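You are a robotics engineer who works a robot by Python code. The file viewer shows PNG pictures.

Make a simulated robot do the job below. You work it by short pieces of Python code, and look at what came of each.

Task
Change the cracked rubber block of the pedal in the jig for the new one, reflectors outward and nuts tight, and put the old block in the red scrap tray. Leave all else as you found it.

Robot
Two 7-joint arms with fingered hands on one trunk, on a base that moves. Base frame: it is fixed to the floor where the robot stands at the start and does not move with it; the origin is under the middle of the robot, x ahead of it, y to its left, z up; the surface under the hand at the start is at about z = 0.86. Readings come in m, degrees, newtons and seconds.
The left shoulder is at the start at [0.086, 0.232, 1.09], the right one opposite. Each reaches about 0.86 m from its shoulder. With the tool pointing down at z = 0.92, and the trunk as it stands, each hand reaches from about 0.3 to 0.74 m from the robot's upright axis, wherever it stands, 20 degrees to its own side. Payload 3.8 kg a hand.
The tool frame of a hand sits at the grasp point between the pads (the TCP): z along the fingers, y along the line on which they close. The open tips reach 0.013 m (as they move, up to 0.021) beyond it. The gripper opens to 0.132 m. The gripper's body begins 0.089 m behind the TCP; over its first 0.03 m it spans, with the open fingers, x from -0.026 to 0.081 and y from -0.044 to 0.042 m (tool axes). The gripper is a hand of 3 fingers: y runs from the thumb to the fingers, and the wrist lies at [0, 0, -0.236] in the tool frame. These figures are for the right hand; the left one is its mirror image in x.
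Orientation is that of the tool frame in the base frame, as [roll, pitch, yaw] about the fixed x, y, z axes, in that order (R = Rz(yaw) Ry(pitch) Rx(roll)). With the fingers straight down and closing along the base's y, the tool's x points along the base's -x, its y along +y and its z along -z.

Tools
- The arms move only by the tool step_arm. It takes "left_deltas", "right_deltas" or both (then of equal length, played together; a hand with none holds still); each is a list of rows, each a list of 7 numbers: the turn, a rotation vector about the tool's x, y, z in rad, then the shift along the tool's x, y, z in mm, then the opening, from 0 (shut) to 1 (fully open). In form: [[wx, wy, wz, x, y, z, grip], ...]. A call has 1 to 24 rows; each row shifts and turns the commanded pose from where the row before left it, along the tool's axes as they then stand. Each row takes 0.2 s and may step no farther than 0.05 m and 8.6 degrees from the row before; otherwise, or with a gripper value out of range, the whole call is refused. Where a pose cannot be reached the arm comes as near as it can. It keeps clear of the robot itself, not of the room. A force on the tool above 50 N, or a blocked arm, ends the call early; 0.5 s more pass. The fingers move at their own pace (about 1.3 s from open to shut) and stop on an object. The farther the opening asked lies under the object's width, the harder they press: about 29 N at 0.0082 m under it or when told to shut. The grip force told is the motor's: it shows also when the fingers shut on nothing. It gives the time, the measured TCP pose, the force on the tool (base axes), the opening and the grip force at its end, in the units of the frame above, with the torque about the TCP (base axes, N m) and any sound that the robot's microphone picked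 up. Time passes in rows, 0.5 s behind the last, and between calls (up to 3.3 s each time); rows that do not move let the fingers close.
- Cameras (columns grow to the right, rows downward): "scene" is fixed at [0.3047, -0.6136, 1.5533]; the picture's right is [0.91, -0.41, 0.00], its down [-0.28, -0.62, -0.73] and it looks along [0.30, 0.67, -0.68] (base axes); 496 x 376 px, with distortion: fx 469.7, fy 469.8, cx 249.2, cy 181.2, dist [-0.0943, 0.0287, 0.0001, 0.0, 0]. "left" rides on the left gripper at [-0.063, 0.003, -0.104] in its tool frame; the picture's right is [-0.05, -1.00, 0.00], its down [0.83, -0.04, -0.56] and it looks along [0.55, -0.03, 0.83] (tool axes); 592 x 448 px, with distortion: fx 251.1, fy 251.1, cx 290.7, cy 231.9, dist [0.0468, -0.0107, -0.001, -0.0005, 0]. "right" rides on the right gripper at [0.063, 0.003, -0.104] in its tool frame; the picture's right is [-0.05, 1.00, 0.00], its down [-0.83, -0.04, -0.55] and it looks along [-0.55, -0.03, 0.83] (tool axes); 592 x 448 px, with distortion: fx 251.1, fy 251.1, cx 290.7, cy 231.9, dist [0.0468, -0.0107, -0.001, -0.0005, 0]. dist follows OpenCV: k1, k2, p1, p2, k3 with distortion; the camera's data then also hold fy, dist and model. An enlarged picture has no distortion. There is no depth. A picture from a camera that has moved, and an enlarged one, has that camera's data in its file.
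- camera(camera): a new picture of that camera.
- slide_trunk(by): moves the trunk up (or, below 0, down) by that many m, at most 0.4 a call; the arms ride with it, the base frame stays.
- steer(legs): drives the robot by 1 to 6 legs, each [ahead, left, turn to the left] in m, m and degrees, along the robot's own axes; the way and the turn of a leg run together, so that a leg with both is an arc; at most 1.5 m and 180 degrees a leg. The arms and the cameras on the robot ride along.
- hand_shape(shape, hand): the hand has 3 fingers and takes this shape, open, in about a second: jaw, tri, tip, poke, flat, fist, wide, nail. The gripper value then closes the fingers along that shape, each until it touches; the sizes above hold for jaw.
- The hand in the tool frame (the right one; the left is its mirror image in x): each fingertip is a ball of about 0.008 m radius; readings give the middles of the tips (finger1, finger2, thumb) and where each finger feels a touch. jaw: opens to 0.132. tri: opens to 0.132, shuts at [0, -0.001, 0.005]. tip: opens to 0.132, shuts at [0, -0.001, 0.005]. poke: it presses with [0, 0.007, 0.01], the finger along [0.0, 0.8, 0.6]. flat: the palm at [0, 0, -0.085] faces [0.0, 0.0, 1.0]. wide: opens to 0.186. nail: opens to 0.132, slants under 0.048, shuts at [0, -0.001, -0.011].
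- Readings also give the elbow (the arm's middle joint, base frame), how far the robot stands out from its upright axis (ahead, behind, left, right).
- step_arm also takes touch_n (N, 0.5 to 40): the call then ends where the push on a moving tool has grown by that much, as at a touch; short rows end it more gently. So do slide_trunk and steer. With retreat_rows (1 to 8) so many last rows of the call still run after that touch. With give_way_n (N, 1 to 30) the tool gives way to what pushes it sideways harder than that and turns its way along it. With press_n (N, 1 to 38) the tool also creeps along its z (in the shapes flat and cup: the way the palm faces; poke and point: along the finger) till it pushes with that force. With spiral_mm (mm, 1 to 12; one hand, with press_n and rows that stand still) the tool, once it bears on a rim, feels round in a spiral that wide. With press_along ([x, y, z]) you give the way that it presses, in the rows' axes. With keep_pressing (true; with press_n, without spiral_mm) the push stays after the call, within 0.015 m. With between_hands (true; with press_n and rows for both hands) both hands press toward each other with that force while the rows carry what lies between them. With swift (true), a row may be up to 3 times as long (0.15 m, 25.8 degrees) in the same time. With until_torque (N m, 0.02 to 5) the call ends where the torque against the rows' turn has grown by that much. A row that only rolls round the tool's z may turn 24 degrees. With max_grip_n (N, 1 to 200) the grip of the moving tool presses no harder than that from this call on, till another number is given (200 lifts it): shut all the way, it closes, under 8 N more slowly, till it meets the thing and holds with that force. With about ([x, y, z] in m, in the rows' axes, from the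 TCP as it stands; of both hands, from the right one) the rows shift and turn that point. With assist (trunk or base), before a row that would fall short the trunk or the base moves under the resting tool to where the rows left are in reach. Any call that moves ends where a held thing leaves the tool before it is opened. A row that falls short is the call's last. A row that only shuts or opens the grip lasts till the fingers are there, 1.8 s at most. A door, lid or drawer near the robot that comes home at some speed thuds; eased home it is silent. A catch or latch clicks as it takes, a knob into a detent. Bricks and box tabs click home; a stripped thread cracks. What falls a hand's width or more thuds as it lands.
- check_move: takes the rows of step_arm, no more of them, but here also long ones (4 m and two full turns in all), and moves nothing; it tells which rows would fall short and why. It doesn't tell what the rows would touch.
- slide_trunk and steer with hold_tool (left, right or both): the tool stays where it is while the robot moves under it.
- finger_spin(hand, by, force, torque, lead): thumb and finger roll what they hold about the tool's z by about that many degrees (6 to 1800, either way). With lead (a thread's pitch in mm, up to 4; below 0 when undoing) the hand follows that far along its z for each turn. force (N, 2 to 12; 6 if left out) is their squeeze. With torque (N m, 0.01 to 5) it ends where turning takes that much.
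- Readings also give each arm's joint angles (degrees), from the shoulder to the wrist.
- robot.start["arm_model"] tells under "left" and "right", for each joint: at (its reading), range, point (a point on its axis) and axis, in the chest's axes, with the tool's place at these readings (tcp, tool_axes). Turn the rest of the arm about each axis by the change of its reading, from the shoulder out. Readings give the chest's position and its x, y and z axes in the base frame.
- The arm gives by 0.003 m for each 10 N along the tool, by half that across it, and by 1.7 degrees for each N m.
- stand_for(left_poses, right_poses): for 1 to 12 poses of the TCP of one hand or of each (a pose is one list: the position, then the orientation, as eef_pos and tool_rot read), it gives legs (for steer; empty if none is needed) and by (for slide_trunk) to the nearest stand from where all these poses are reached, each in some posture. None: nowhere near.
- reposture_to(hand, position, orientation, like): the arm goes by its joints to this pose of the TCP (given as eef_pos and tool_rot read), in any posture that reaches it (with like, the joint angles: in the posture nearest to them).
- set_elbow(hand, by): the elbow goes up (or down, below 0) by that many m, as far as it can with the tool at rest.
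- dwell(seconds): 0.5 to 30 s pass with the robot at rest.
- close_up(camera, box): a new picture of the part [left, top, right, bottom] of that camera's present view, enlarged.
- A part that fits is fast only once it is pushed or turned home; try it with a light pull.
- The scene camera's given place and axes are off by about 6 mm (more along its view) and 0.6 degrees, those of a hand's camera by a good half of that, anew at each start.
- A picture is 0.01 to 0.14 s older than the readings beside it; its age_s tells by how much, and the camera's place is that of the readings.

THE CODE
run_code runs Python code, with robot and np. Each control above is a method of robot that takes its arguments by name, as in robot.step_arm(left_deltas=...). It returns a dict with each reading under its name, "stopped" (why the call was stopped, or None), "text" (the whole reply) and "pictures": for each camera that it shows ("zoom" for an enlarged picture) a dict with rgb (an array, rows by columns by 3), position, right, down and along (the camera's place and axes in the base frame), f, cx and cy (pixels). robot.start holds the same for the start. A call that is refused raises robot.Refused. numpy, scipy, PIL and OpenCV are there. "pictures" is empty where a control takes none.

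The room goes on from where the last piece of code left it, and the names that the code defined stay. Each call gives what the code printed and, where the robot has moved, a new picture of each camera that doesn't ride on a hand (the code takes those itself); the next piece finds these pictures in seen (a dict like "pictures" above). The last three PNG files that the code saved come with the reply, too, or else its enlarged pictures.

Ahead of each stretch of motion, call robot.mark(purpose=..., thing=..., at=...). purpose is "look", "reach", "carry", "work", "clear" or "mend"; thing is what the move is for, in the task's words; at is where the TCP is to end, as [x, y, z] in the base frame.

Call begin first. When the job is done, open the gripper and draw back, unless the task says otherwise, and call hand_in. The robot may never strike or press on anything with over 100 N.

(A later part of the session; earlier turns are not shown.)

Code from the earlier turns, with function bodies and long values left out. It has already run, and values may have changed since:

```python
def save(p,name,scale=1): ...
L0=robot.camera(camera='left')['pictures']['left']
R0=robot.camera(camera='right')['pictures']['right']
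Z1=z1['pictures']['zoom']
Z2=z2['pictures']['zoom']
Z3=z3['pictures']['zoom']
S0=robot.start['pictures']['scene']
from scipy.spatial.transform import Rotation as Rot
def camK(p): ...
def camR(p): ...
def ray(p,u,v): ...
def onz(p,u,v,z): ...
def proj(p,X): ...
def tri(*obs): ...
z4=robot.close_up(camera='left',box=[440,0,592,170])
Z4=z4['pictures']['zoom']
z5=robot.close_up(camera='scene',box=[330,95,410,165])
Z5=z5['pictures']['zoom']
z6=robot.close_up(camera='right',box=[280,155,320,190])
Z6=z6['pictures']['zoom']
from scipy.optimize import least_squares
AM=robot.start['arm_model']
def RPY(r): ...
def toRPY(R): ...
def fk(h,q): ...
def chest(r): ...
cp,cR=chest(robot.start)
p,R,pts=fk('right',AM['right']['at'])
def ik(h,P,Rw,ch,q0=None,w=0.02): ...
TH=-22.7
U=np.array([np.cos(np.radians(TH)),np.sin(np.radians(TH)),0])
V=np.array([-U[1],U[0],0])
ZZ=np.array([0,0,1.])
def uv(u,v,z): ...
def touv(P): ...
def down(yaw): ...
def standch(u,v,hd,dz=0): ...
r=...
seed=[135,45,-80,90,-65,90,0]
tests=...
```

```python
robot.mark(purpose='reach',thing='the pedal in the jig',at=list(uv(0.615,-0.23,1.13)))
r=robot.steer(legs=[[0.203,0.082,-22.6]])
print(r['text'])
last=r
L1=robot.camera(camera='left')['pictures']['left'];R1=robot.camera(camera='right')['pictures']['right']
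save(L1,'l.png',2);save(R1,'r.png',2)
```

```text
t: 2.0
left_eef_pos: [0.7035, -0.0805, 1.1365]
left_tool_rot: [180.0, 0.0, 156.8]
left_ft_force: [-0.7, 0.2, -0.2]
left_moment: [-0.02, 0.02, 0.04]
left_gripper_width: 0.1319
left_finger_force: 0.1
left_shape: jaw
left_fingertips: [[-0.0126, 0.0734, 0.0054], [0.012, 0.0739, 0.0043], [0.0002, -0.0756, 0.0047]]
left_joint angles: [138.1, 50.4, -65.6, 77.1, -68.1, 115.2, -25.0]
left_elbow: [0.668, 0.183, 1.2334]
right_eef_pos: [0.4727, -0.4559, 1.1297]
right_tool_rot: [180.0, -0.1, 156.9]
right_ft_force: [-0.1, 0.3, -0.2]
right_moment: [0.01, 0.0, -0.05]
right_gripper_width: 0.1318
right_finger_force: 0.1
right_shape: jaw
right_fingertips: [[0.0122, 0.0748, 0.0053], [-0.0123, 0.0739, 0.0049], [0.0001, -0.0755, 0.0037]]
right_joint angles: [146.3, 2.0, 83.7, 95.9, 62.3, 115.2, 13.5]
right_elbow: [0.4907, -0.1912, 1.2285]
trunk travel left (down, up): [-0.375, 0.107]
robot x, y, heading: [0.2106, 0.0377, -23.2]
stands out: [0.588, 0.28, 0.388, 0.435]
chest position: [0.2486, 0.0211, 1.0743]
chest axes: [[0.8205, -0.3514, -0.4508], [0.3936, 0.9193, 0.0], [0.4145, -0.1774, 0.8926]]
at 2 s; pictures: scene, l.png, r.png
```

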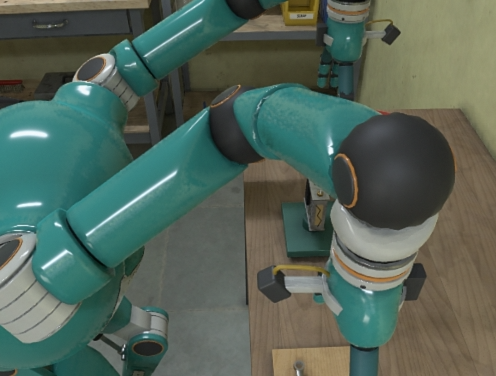

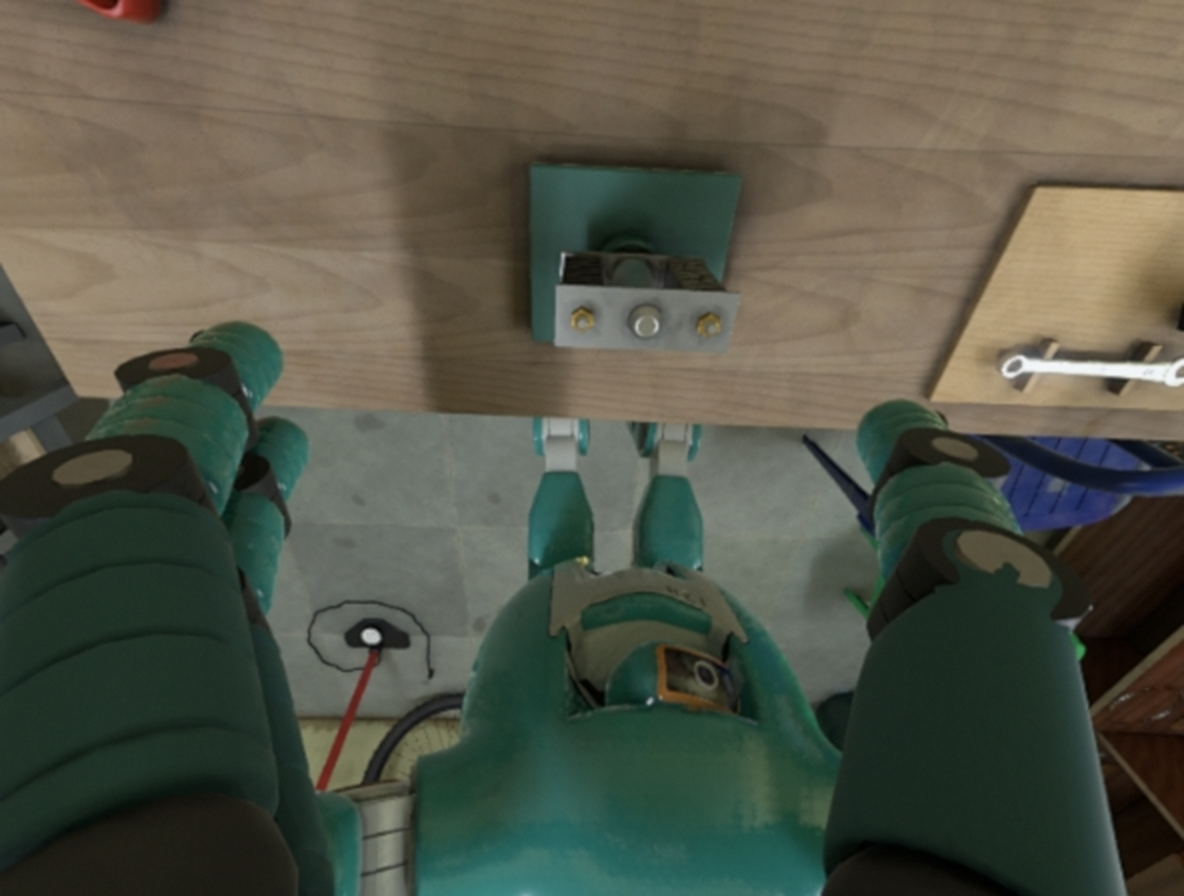

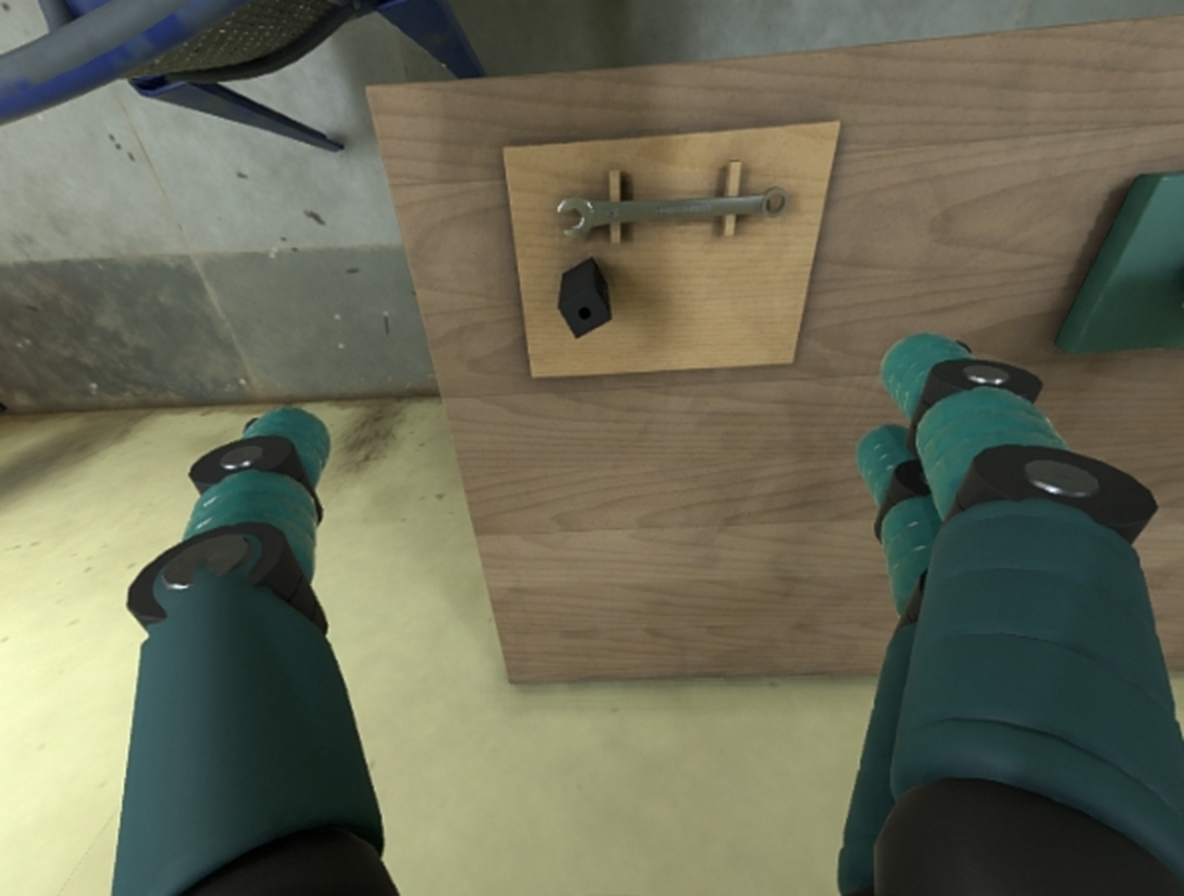

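```python
def zoom(cam,box,name=None,scale=2):
    Z=robot.close_up(camera=cam,box=[int(round(b)) for b in box])['pictures']['zoom']
    if name: save(Z,name,scale)
    return Z
A1=zoom('left',[255,75,385,185],'a1.png')
A2=zoom('right',[240,55,430,195],'a2.png')
A3=zoom('left',[455,85,592,215],'a3.png')
```

```text
at 2 s; pictures: a1.png, a2.png, a3.png
```

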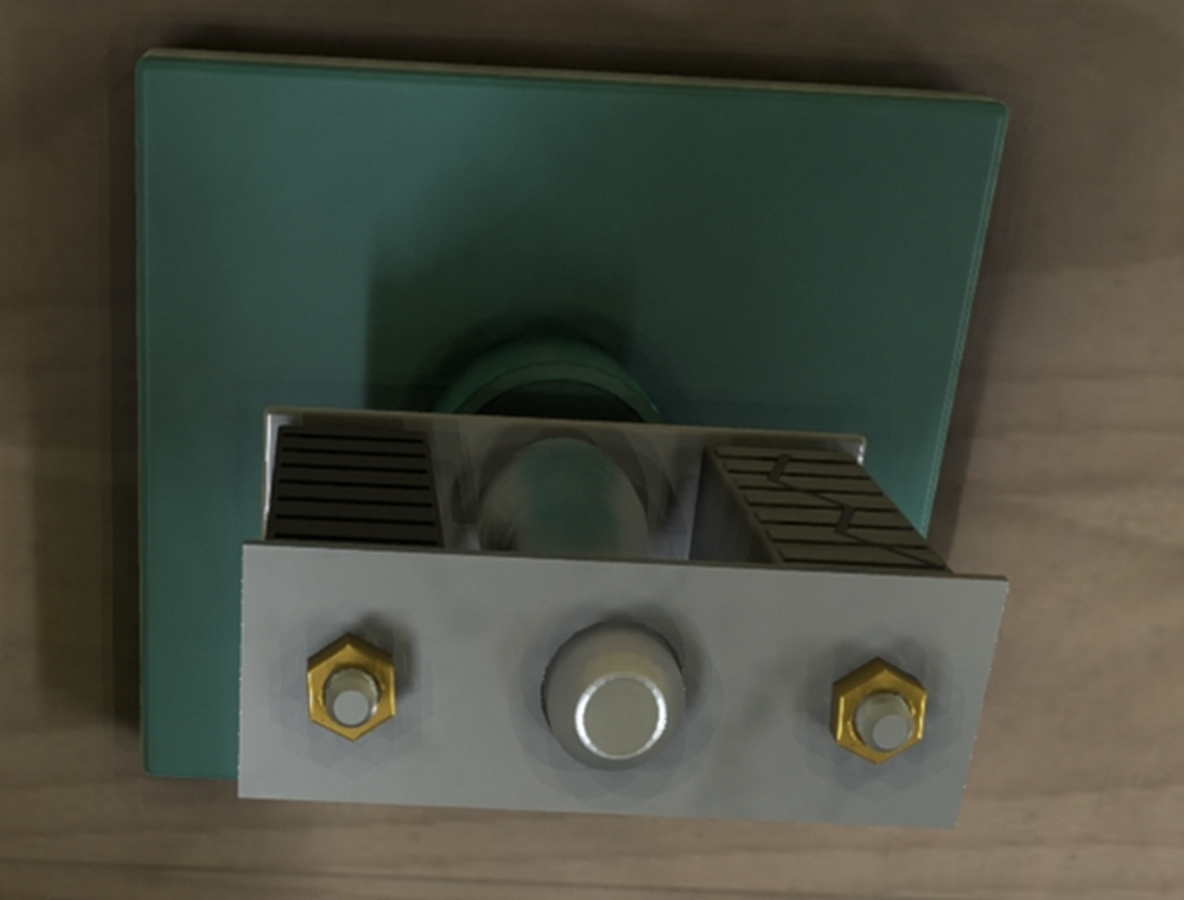

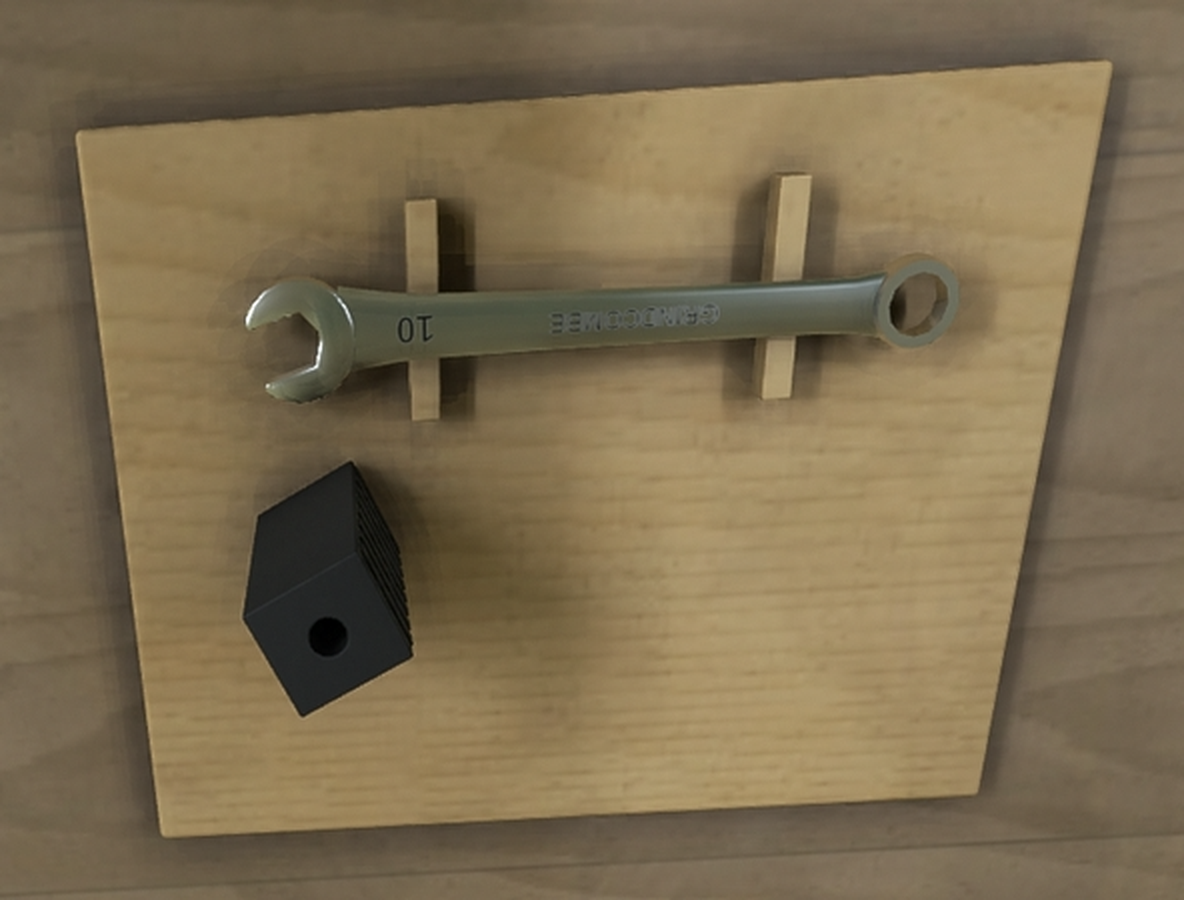

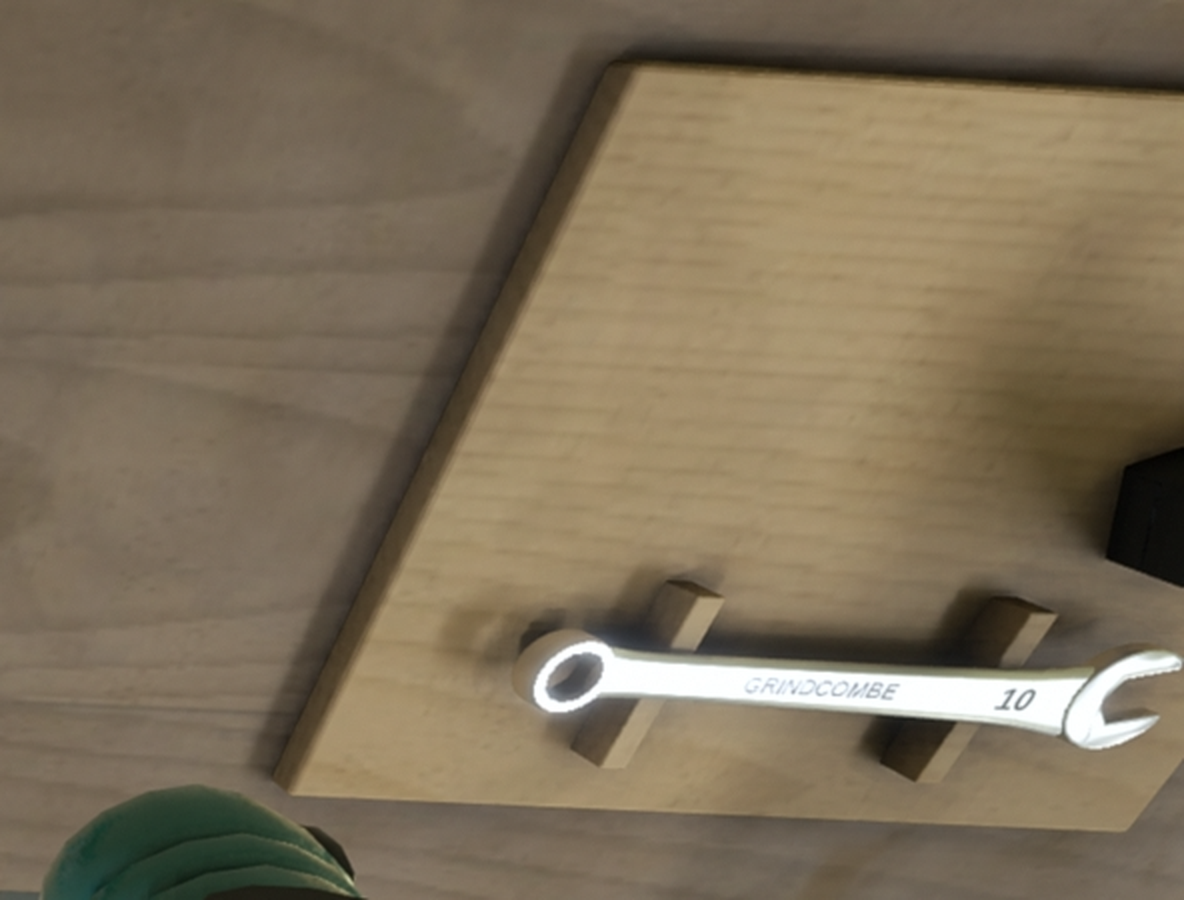

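```python
A4=zoom('scene',[265,325,365,376],'a4.png')
A5=zoom('left',[272,135,378,183],'a5.png')
A6=zoom('right',[272,90,312,126],'a6.png')
```

```text
at 2 s; pictures: a4.png, a5.png, a6.png
```

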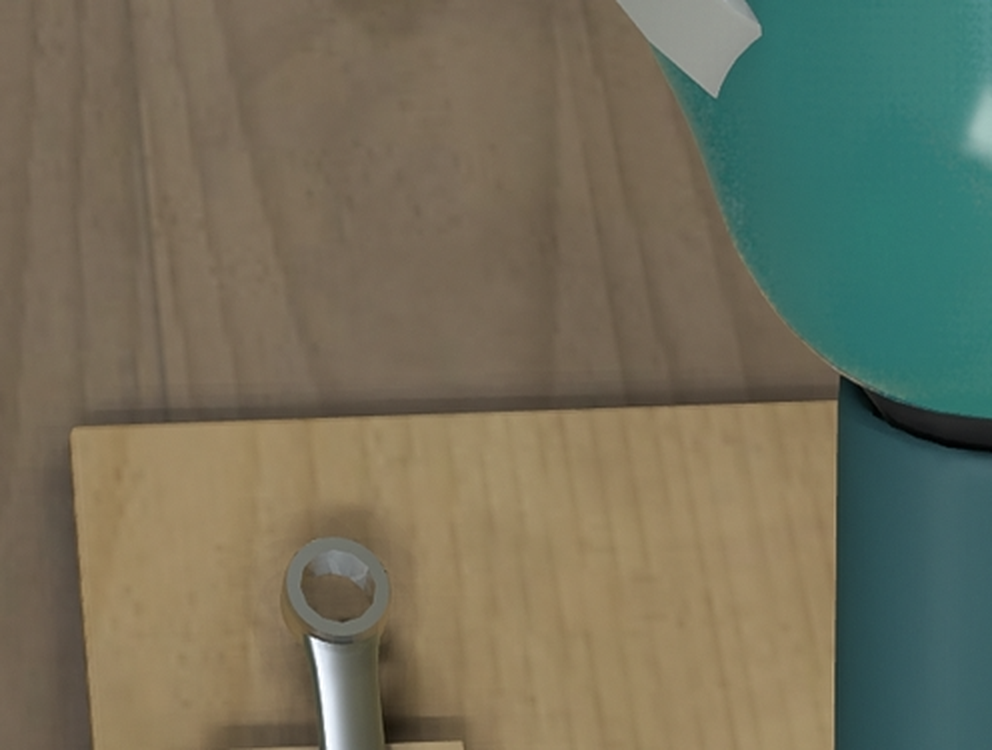

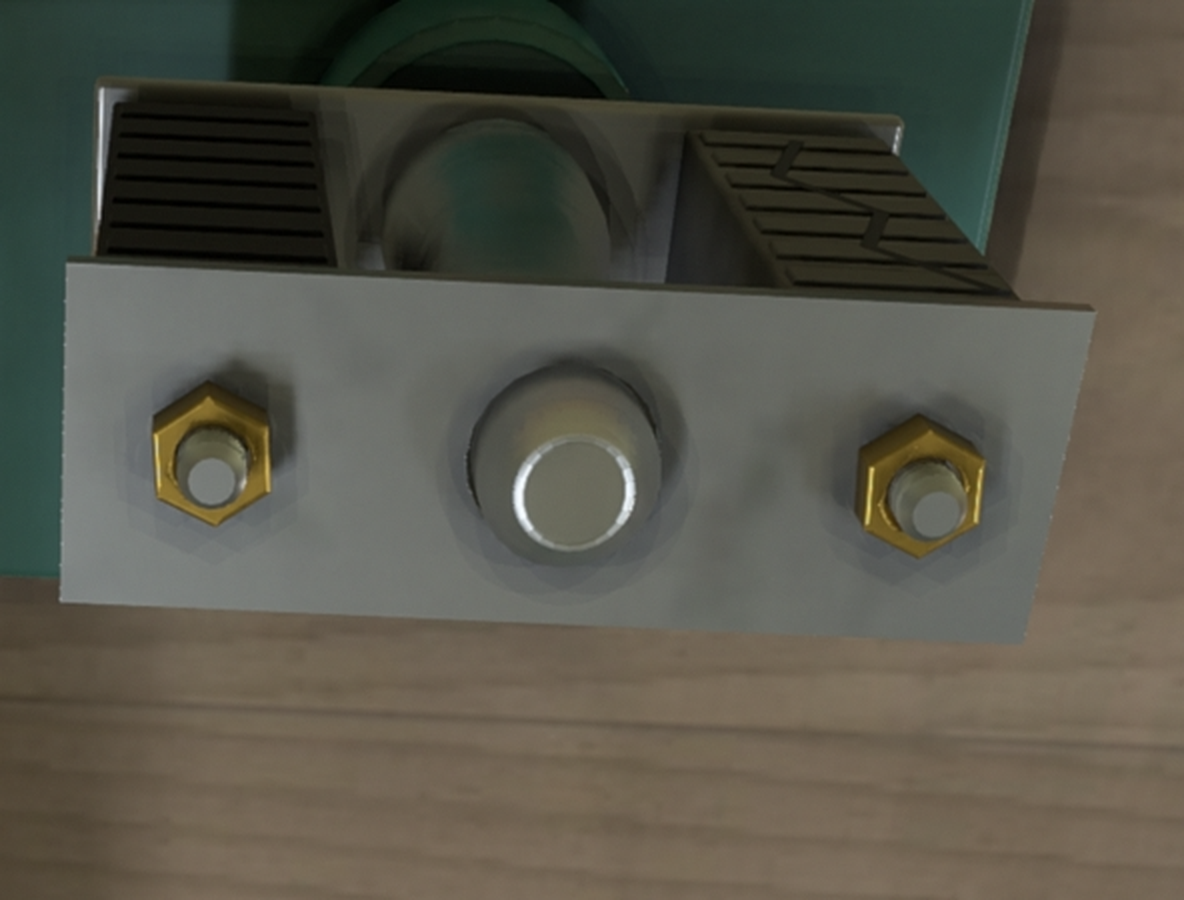

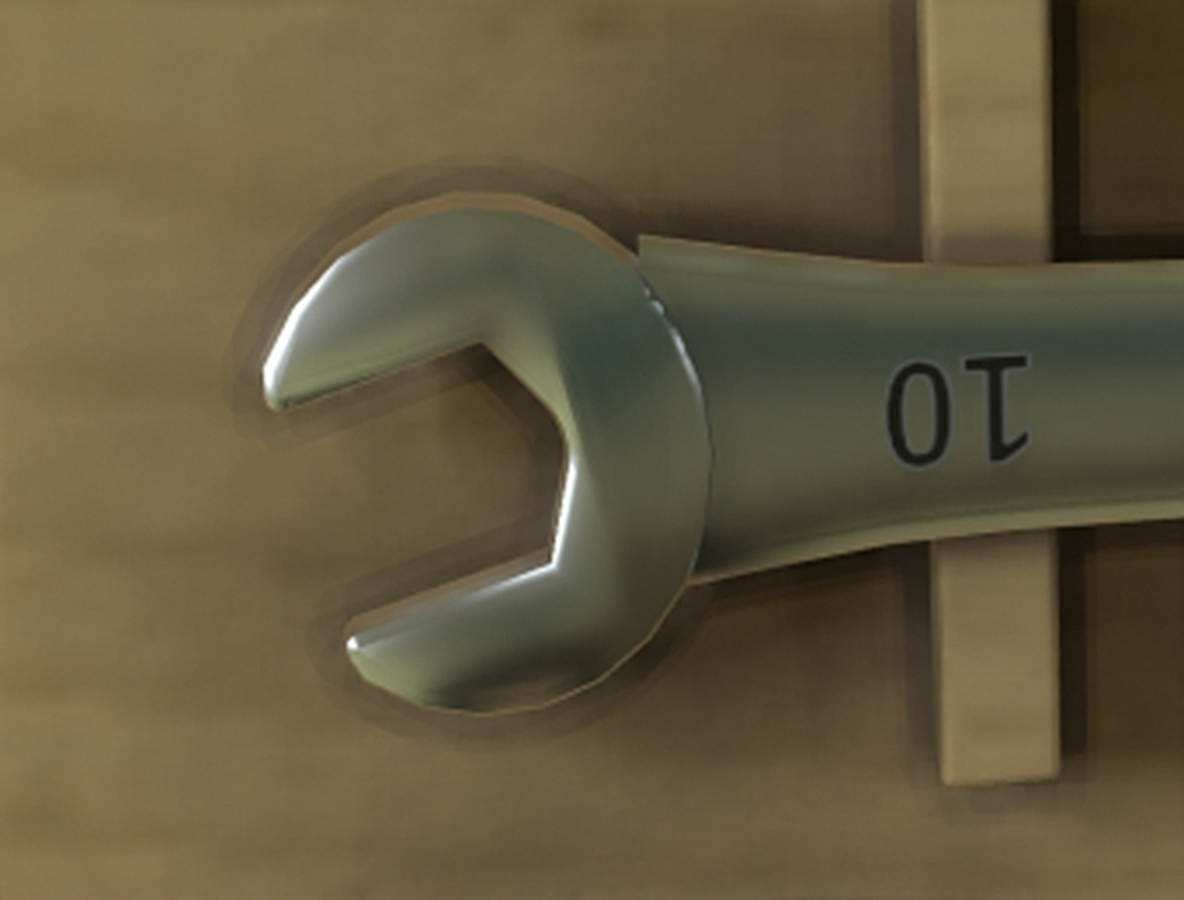

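```python
OBS=[]  # (camname, pic, pointname, u, v, sigma_px)
def add(cam,pic,d,s=2,sig=1.0):
    for n,(u,v) in d.items(): OBS.append((cam,pic,n,(u+.5)/s-.5,(v+.5)/s-.5,sig))
add('right',Z2,dict(bFR=(200,50),bFL=(1055,373),bBL=(835,861),bBR=(124,647),ring=(857,490),rLbl=(747,514),rLbr=(725,509),rRbl=(455,413),rRbr=(432,408),nFR=(178,544),nFL=(289,531),nBL=(321,628),nBR=(212,639),nH=(249,585),nbFL=(380,412),nbFR=(285,422)))
add('right',A2,dict(bFR=(76,130),bFL=(1112,60),bBL=(978,794),bBR=(162,837),ring=(919,305),rLbl=(789,398),rLbr=(762,399),rLfl=(811,175),rLfr=(780,177),rRbl=(439,419),rRbr=(413,420),rRfl=(436,199),rRfr=(405,200),nFR=(244,617),nFL=(356,553),nBL=(413,655),nBR=(302,717),nH=(327,636),nbFL=(351,461),nbFR=(258,516)))
add('left',A3,dict(bFL=(290,795),bBL=(640,64),bFR=(1127,831),ring=(573,676),rLbl=(700,596),rLbr=(723,598),rLfl=(602,768),rLfr=(623,768),rRbl=(1035,612),rRbr=(1057,613),rRfl=(916,782),rRfr=(935,782)))
add('left',Z4,dict(bFL=(1028,730)))
add('right',Z6,dict(ring=(572,452),rLbl=(104,553),rLbr=(12,525)),sig=2)
add('scene',A4,dict(bFL=(71,427),ring=(337,586),rLbl=(463,742)))
add('scene',Z1,dict(pFL=(365,66),pBL=(514,63),pBR=(585,371),pFR=(425,375),sB=(453,72),sA=(499,287),dome=(475,179),crack=(472,624),lowBR=(536,651)))
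add('right',Z3,dict(crack=(600,476),lowBR=(549,496),pBR=(712,774)),sig=1.5)
add('left',A5,dict(pBL=(66,263),pBR=(1096,311),pFR=(1025,643),pFL=(60,602),sB=(209,482),sA=(937,515),dome=(574,493),lowBR=(904,126)))
LEVEL=[['bFR','bFL','bBL','bBR'],['pFL','pBL','pBR','pFR'],['sA','sB'],['nFR','nFL','nBL','nBR','nH'],['rLbl','rLbr','rLfl','rLfr','rRbl','rRbr','rRfl','rRfr'],['nbFL','nbFR','bFR']]
PLUMB=[('nFL','nbFL'),('nFR','nbFR')]
CAL={c:np.zeros(6) for c in ('left','right','scene')}
def corr(cam,p,c=None,e=None):
    c=CAL[cam] if c is None else c
    R=camR(p);q=dict(p);R2=R@Rot.from_rotvec(c[3:]).as_matrix();pos=np.array(p['position'])+R@c[:3]
    if e is not None:
        R2=Rot.from_rotvec(e[3:]).as_matrix()@R2;pos=pos+e[:3]
    q['position']=pos;q['right'],q['down'],q['along']=R2.T;return q
def skey(cam,p): return (cam,)+tuple(np.round(p['position'],4))+tuple(np.round(p['along'],3))
PT={};STA={};EXTRA=[]
def BA(verbose=True):
    names=sorted({o[2] for o in OBS});cams=['left','right','scene']
    sts=sorted({skey(o[0],o[1]) for o in OBS if o[0]!='scene'})
    for n in names:
        if n not in PT:
            ob=[(corr(o[0],o[1]),o[3],o[4]) for o in OBS if o[2]==n]
            PT[n]=tri(*ob)[0] if len(ob)>1 else onz(*ob[0],0.9)
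    pre=[]
    for cam,p,n,u,v,s in OBS:
        o,r=ray(p,u,v);R=camR(p);rc=R.T@r
        pre.append((cams.index(cam),sts.index(skey(cam,p)) if cam!='scene' else -1,names.index(n),R,o,rc[:2]/rc[2],p['f']/s))
    ci=np.array([a[0] for a in pre]);si=np.array([a[1] for a in pre]);ni=np.array([a[2] for a in pre]);Rs=np.array([a[3] for a in pre]);os_=np.array([a[4] for a in pre]);xy=np.array([a[5] for a in pre]);wt=np.array([a[6] for a in pre])
    x0=np.r_[np.concatenate([CAL[c] for c in cams]),np.zeros(6*len(sts)),np.concatenate([PT[n] for n in names])]
    def f(x,raw=False):
        C=x[:18].reshape(3,6);E=np.vstack([x[18:18+6*len(sts)].reshape(-1,6),np.zeros(6)]);X=x[18+6*len(sts):].reshape(-1,3)
        RC=Rot.from_rotvec(C[:,3:]).as_matrix();RE=Rot.from_rotvec(E[:,3:]).as_matrix()
        R2=RE[si]@Rs@RC[ci];pos=os_+np.einsum('nij,nj->ni',Rs,C[ci,:3])+E[si,:3]
        Xc=np.einsum('nji,nj->ni',R2,X[ni]-pos);res=(Xc[:,:2]/Xc[:,2:]-xy)*wt[:,None]
        if raw: return res
        out=[res.ravel(),(C[:2]/np.array([.0025]*3+[.005]*3)).ravel(),C[2]/np.array([.005,.005,.009,.008,.008,.008]),(E[:-1]/np.array([.0003]*3+[.0008]*3)).ravel()]
        D={n:X[i] for i,n in enumerate(names)}
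        for g in LEVEL:
            zs=np.array([D[n][2] for n in g if n in D]);out.append((zs-zs.mean())/.0002)
        for a,b in PLUMB:
            if a in D and b in D: out.append((D[a]-D[b])[:2]/.0003)
        for e in EXTRA: out.append(np.atleast_1d(e(D,C)))
        return np.concatenate(out)
    s=least_squares(f,x0,x_scale=1e-3,loss='soft_l1',f_scale=2)
    for i,c in enumerate(cams): CAL[c]=s.x[6*i:6*i+6]
    for i,k in enumerate(sts): STA[k]=s.x[18+6*i:24+6*i]
    X=s.x[18+6*len(sts):].reshape(-1,3)
    cov=np.linalg.pinv(s.jac.T@s.jac);sd=np.sqrt(np.diag(cov))
    for i,n in enumerate(names): PT[n]=X[i]
    res=f(s.x,True)
    print('rms',np.sqrt((res**2).mean()).round(2),[(o[0],o[2],r.round(1)) for o,r in zip(OBS,res) if np.abs(r).max()>2.5])
    for i,c in enumerate(cams): print(c,(CAL[c][:3]*1000).round(1),np.degrees(CAL[c][3:]).round(2),'+-',(sd[6*i:6*i+3]*1000).round(1),np.degrees(sd[6*i+3:6*i+6]).round(2))
    if verbose:
        for i,n in enumerate(names):
            if verbose is True or n in verbose: print(n,(touv(PT[n])*1000).round(1),(sd[18+6*len(sts)+3*i:][:3]*1000).round(1))
def cc(cam,p): return corr(cam,p,None,STA.get(skey(cam,p)))
BA()
```

```text
rms 0.37 []
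left [-2.1  1.9  3.4] [-0.33  0.01  0.03] +- [2.5 2.1 2.4] [0.18 0.15 0.17]
right [-4.1  3.1  0.7] [-0.1  -0.37  0.02] +- [1.4 1.8 1.8] [0.16 0.17 0.15]
scene [ -1.6   0.5 -13.6] [ 0.68 -0.01  0.49] +- [3.1 3.6 2.6] [0.23 0.23 0.18]
bBL [712.6 -89.8 866.5] [2.  1.5 2.7]
bBR [ 711.5 -291.5  866.5] [1.8 1.6 2.7]
bFL [561.8 -89.3 866.5] [1.6 1.4 2.7]
bFR [ 560.8 -290.6  866.5] [1.3 1.3 2.7]
crack [659.4 122.7 920.1] [2.8 2.8 3.6]
dome [659.1 166.1 999.1] [2.2 2.1 2.3]
lowBR [672.6 122.  912.7] [2.2 2.  2.5]
nBL [ 644.7 -230.   942.7] [1.6 1.3 2.6]
nBR [ 655.1 -251.3  942.7] [1.6 1.4 2.6]
nFL [ 625.6 -239.6  942.7] [1.5 1.3 2.6]
nFR [ 635.8 -260.6  942.7] [1.5 1.3 2.6]
nH [ 640.1 -245.7  942.7] [1.6 1.3 2.6]
nbFL [ 625.6 -239.5  866.5] [1.5 1.3 2.7]
nbFR [ 635.9 -260.7  866.5] [1.5 1.3 2.7]
pBL [674.2 210.5 990.4] [2.4 2.3 2.3]
pBR [674.1 121.6 990.3] [2.2 2.  2.3]
pFL [644.  210.6 990.4] [2.3 2.3 2.3]
pFR [644.  121.5 990.4] [2.1 2.  2.3]
rLbl [ 616.7 -147.9  876.6] [1.6 1.3 2.7]
rLbr [ 616.7 -153.3  876.6] [1.6 1.3 2.7]
rLfl [ 576.6 -147.9  876.7] [1.5 1.3 2.7]
rLfr [ 576.6 -153.5  876.6] [1.5 1.3 2.7]
rRbl [ 616.3 -221.   876.7] [1.5 1.3 2.7]
rRbr [ 616.3 -226.2  876.6] [1.5 1.3 2.7]
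rRfl [ 576.2 -220.6  876.7] [1.4 1.3 2.7]
rRfr [ 576.  -226.1  876.5] [1.4 1.3 2.7]
ring [ 599.9 -125.4  882.2] [1.6 1.3 2.6]
sA [ 658.9  134.6 1000. ] [2.2 2.  2.3]
sB [659.  197.6 999.9] [2.3 2.3 2.3]
at 2 s; pictures: none, as the robot has not moved
```

```python
def P2(cam,p,u,v,z,s=2): return touv(onz(cc(cam,p),(u+.5)/s-.5,(v+.5)/s-.5,z))*1000
for n,(u,v) in dict(tipF=(278,410),rootF=(481,344),throat=(567,437),rootB=(550,561),tipB=(352,637),hF=(990,266),hB=(990,534),headF=(480,200),headB=(480,714)).items(): print(n,P2('right',A6,u,v,.8812).round(2))
for n,(u,v) in dict(f1=(600,288),b1=(600,346),f2=(820,281),b2=(820,335),f3=(720,284),b3=(720,339)).items(): print(n,P2('right',A2,u,v,.879).round(2))
hb=np.array([P2('left',A5,u,v,.9955) for u,v in [(209,392),(270,428),(271,492),(215,526),(155,493),(153,428)]]);print(hb.round(2),hb.mean(0))
ha=np.array([P2('left',A5,u,v,.9955) for u,v in [(927,427),(987,463),(980,527),(920,559),(862,528),(865,460)]]);print(ha.round(2),ha.mean(0))
for h in (hb,ha):
    d=h-h.mean(0);print(np.degrees(np.arctan2(d[:,1],d[:,0])).round(1),np.linalg.norm(d,axis=1).round(2))
```

```text
tipF [ 596.29 -258.6   881.2 ]
rootF [ 594.01 -248.44  881.2 ]
throat [ 598.38 -244.5   881.2 ]
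rootB [ 603.91 -245.7   881.2 ]
tipB [ 606.76 -255.8   881.2 ]
hF [ 592.15 -223.53  881.2 ]
hB [ 604.05 -223.84  881.2 ]
headF [ 587.75 -248.05  881.2 ]
headB [ 610.72 -249.66  881.2 ]
f1 [ 593.53 -188.22  879.  ]
b1 [ 604.12 -187.85  879.  ]
f2 [ 595.03 -144.55  879.  ]
b2 [ 604.87 -143.45  879.  ]
f3 [ 594.32 -164.37  879.  ]
b3 [ 604.34 -163.6   879.  ]
[[665.32 197.89 995.5 ]
 [662.45 192.48 995.5 ]
 [656.82 192.07 995.5 ]
 [653.55 196.83 995.5 ]
 [656.28 202.22 995.5 ]
 [662.   202.59 995.5 ]] [659.4036 197.345  995.5   ]
[[665.09 135.68 995.5 ]
 [662.19 129.86 995.5 ]
 [656.49 129.34 995.5 ]
 [653.35 134.09 995.5 ]
 [655.93 139.73 995.5 ]
 [661.98 140.53 995.5 ]] [659.1717 134.8713 995.5   ]
[   5.3  -57.9 -116.1 -175.   122.7   63.7] [5.94 5.74 5.88 5.88 5.79 5.85]
[   7.8  -58.9 -115.9 -172.3  123.7   63.6] [5.97 5.85 6.15 5.87 5.84 6.32]
at 2 s; pictures: none, as the robot has not moved
```

```python
def pose(r,h): return np.array(r[h+'_eef_pos']),RPY(r[h+'_tool_rot'])
def dn(psi): return down(psi+TH)
ch=chest(last)
Ppre=uv(.5994,-.175,.985)
q1,ep,er=ik('right',Ppre,dn(89.7),ch,[110,90,-75,120,-80,85,-120]);print(q1.round(0),ep,er)
q0=np.array(last['right_joint angles'])
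for s in np.linspace(0,1,9):
    p,R,pts=fk('right',q0+(q1-q0)*s);print(round(s,2),touv(ch[0]+ch[1]@p).round(3),(ch[1]@R)[:,2].round(2),'elbow',touv(ch[0]+ch[1]@pts[3]).round(3))
print(touv(last['left_eef_pos']),touv(last['right_eef_pos']))
```

```text
[ 121.   94.  -74.  119.  -68.   96. -126.] 0.0014813510948971339 0.0006655793405422552
0.0 [ 0.612 -0.237  1.129] [-0.  0. -1.] elbow [0.527 0.013 1.226]
0.12 [ 0.481 -0.322  1.193] [-0.22 -0.1  -0.97] elbow [ 0.544 -0.046  1.237]
0.25 [ 0.344 -0.311  1.248] [-0.42 -0.01 -0.91] elbow [ 0.55  -0.106  1.241]
0.38 [ 0.259 -0.222  1.285] [-0.49  0.21 -0.84] elbow [ 0.548 -0.163  1.24 ]
0.5 [ 0.259 -0.101  1.291] [-0.39  0.43 -0.81] elbow [ 0.537 -0.218  1.233]
0.62 [ 0.339 -0.01   1.258] [-0.18  0.52 -0.84] elbow [ 0.518 -0.269  1.222]
0.75 [0.458 0.009 1.188] [ 0.01  0.44 -0.9 ] elbow [ 0.489 -0.317  1.209]
0.88 [ 0.559 -0.054  1.091] [ 0.09  0.23 -0.97] elbow [ 0.451 -0.36   1.194]
1.0 [ 0.599 -0.175  0.985] [-0. -0. -1.] elbow [ 0.403 -0.396  1.179]
[0.6801 0.1972 1.1365] [ 0.612  -0.2382  1.1297]
at 2 s; pictures: none, as the robot has not moved
```

```python
def show(r,hs=('left','right')):
    global last
    last=r
    print('t',r['t'],'stopped:',r['stopped'])
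    for h in hs:
        if h+'_eef_pos' not in r: continue
        P,R=pose(r,h);e=r[h+'_tool_rot'];F=np.array(r[h+'_ft_force']);M=np.array(r[h+'_moment'])
        zt=touv(R[:,2])
        print(h,(touv(P)*1000).round(1),'psi',round((e[2]-TH+180)%360-180,1),'tiltuv',np.degrees(zt[:2]).round(1),'F',touv(F).round(1),'M',touv(M).round(2),'w',r[h+'_gripper_width'],'gf',r[h+'_finger_force'],'q',np.round(r[h+'_joint angles']).astype(int))
    known=('t:','left_eef','left_tool','left_ft','left_mom','left_grip','left_finger_f','left_shape','left_fingertips','left_joint','left_elbow','right_eef','right_tool','right_ft','right_mom','right_grip','right_finger_f','right_shape','right_fingertips','right_joint','right_elbow','trunk travel','robot x','stands out','chest')
    for l in r['text'].split('\n'):
        if l.strip() and not l.startswith(known): print('  >',l)
Ppre=uv(.5994,-.175,1.01)
robot.mark(purpose='reach',thing='spanner',at=list(uv(.5994,-.175,.879)))
try:
    r=robot.reposture_to(hand='right',position=list(Ppre),orientation=[180,0,89.7+TH],like=[121,94,-74,119,-68,96,-126])
    show(r);print(r['text'])
    R2=robot.camera(camera='right')['pictures']['right'];save(R2,'r.png',2)
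except robot.Refused as e: print('refused',e)
```

```text
t 10.4 stopped: None
left [ 679.9  197.3 1136.8] psi 179.4 tiltuv [0. 0.] F [-0.4 -0.2  0.4] M [ 0.   -0.01  0.  ] w 0.1319 gf 0.0 q [138  50 -66  77 -68 115 -25]
right [ 599.8 -173.9 1009.5] psi 89.8 tiltuv [0.1 0.3] F [0.1 0.  0.1] M [ 0.01 -0.01 -0.02] w 0.1319 gf 0.1 q [ 122   93  -70  117  -66  100 -126]
t: 10.4
left_eef_pos: [0.7034, -0.0804, 1.1368]
left_tool_rot: [180.0, 0.0, 156.7]
left_ft_force: [-0.4, 0.0, 0.4]
left_moment: [0.0, -0.01, 0.0]
left_gripper_width: 0.1319
left_finger_force: 0.0
left_shape: jaw
left_fingertips: [[-0.0126, 0.0734, 0.0054], [0.012, 0.0739, 0.0043], [0.0002, -0.0756, 0.0047]]
left_joint angles: [138.3, 50.5, -65.9, 77.1, -67.9, 115.0, -25.0]
left_elbow: [0.6634, 0.1818, 1.2371]
right_eef_pos: [0.4862, -0.3919, 1.0095]
right_tool_rot: [179.9, -0.3, 67.1]
right_ft_force: [0.1, 0.0, 0.1]
right_moment: [0.01, -0.01, -0.02]
right_gripper_width: 0.1319
right_finger_force: 0.1
right_shape: jaw
right_fingertips: [[0.0122, 0.0748, 0.0053], [-0.0123, 0.0739, 0.0049], [0.0001, -0.0755, 0.0037]]
right_joint angles: [122.0, 93.3, -69.8, 116.9, -66.2, 99.9, -125.9]
right_elbow: [0.2251, -0.5194, 1.1803]
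trunk travel left (down, up): [-0.375, 0.107]
robot x, y, heading: [0.211, 0.0377, -23.2]
stands out: [0.587, 0.28, 0.388, 0.578]
chest position: [0.2486, 0.0214, 1.0743]
chest axes: [[0.8206, -0.3517, -0.4504], [0.3939, 0.9192, 0.0], [0.414, -0.1774, 0.8928]]
at 10 s; pictures: scene, r.png
```

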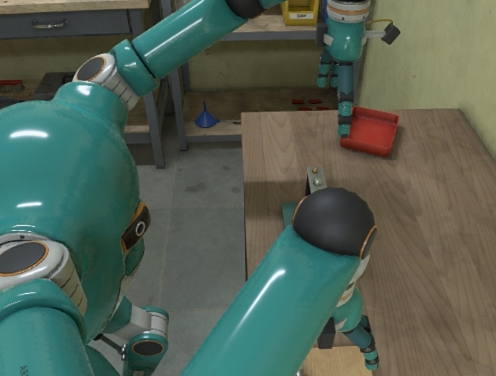

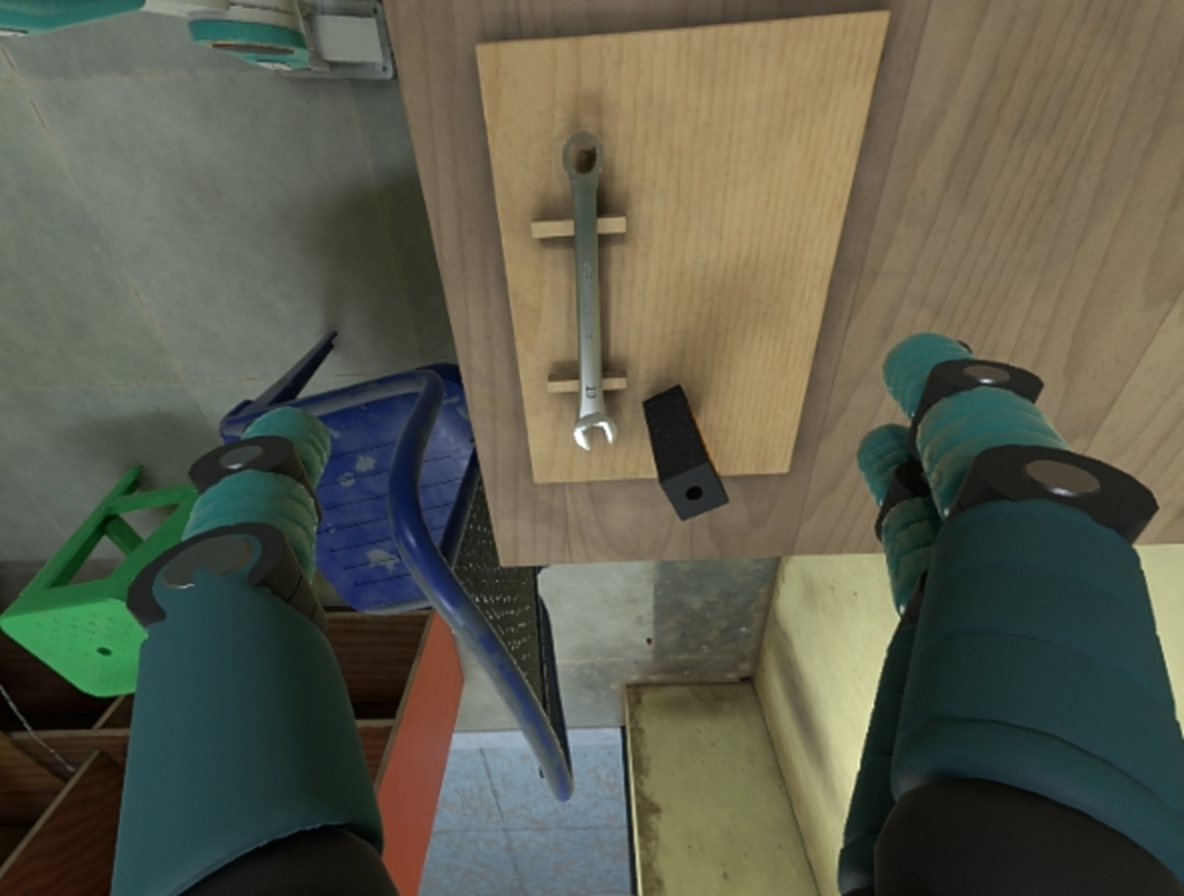

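```python
B1=zoom('right',[250,55,330,130],'b1.png')
B2=zoom('right',[255,175,385,270],'b2.png')
B3=zoom('right',[225,0,455,250],'b3.png')
```

```text
at 10 s; pictures: b1.png, b2.png, b3.png
```

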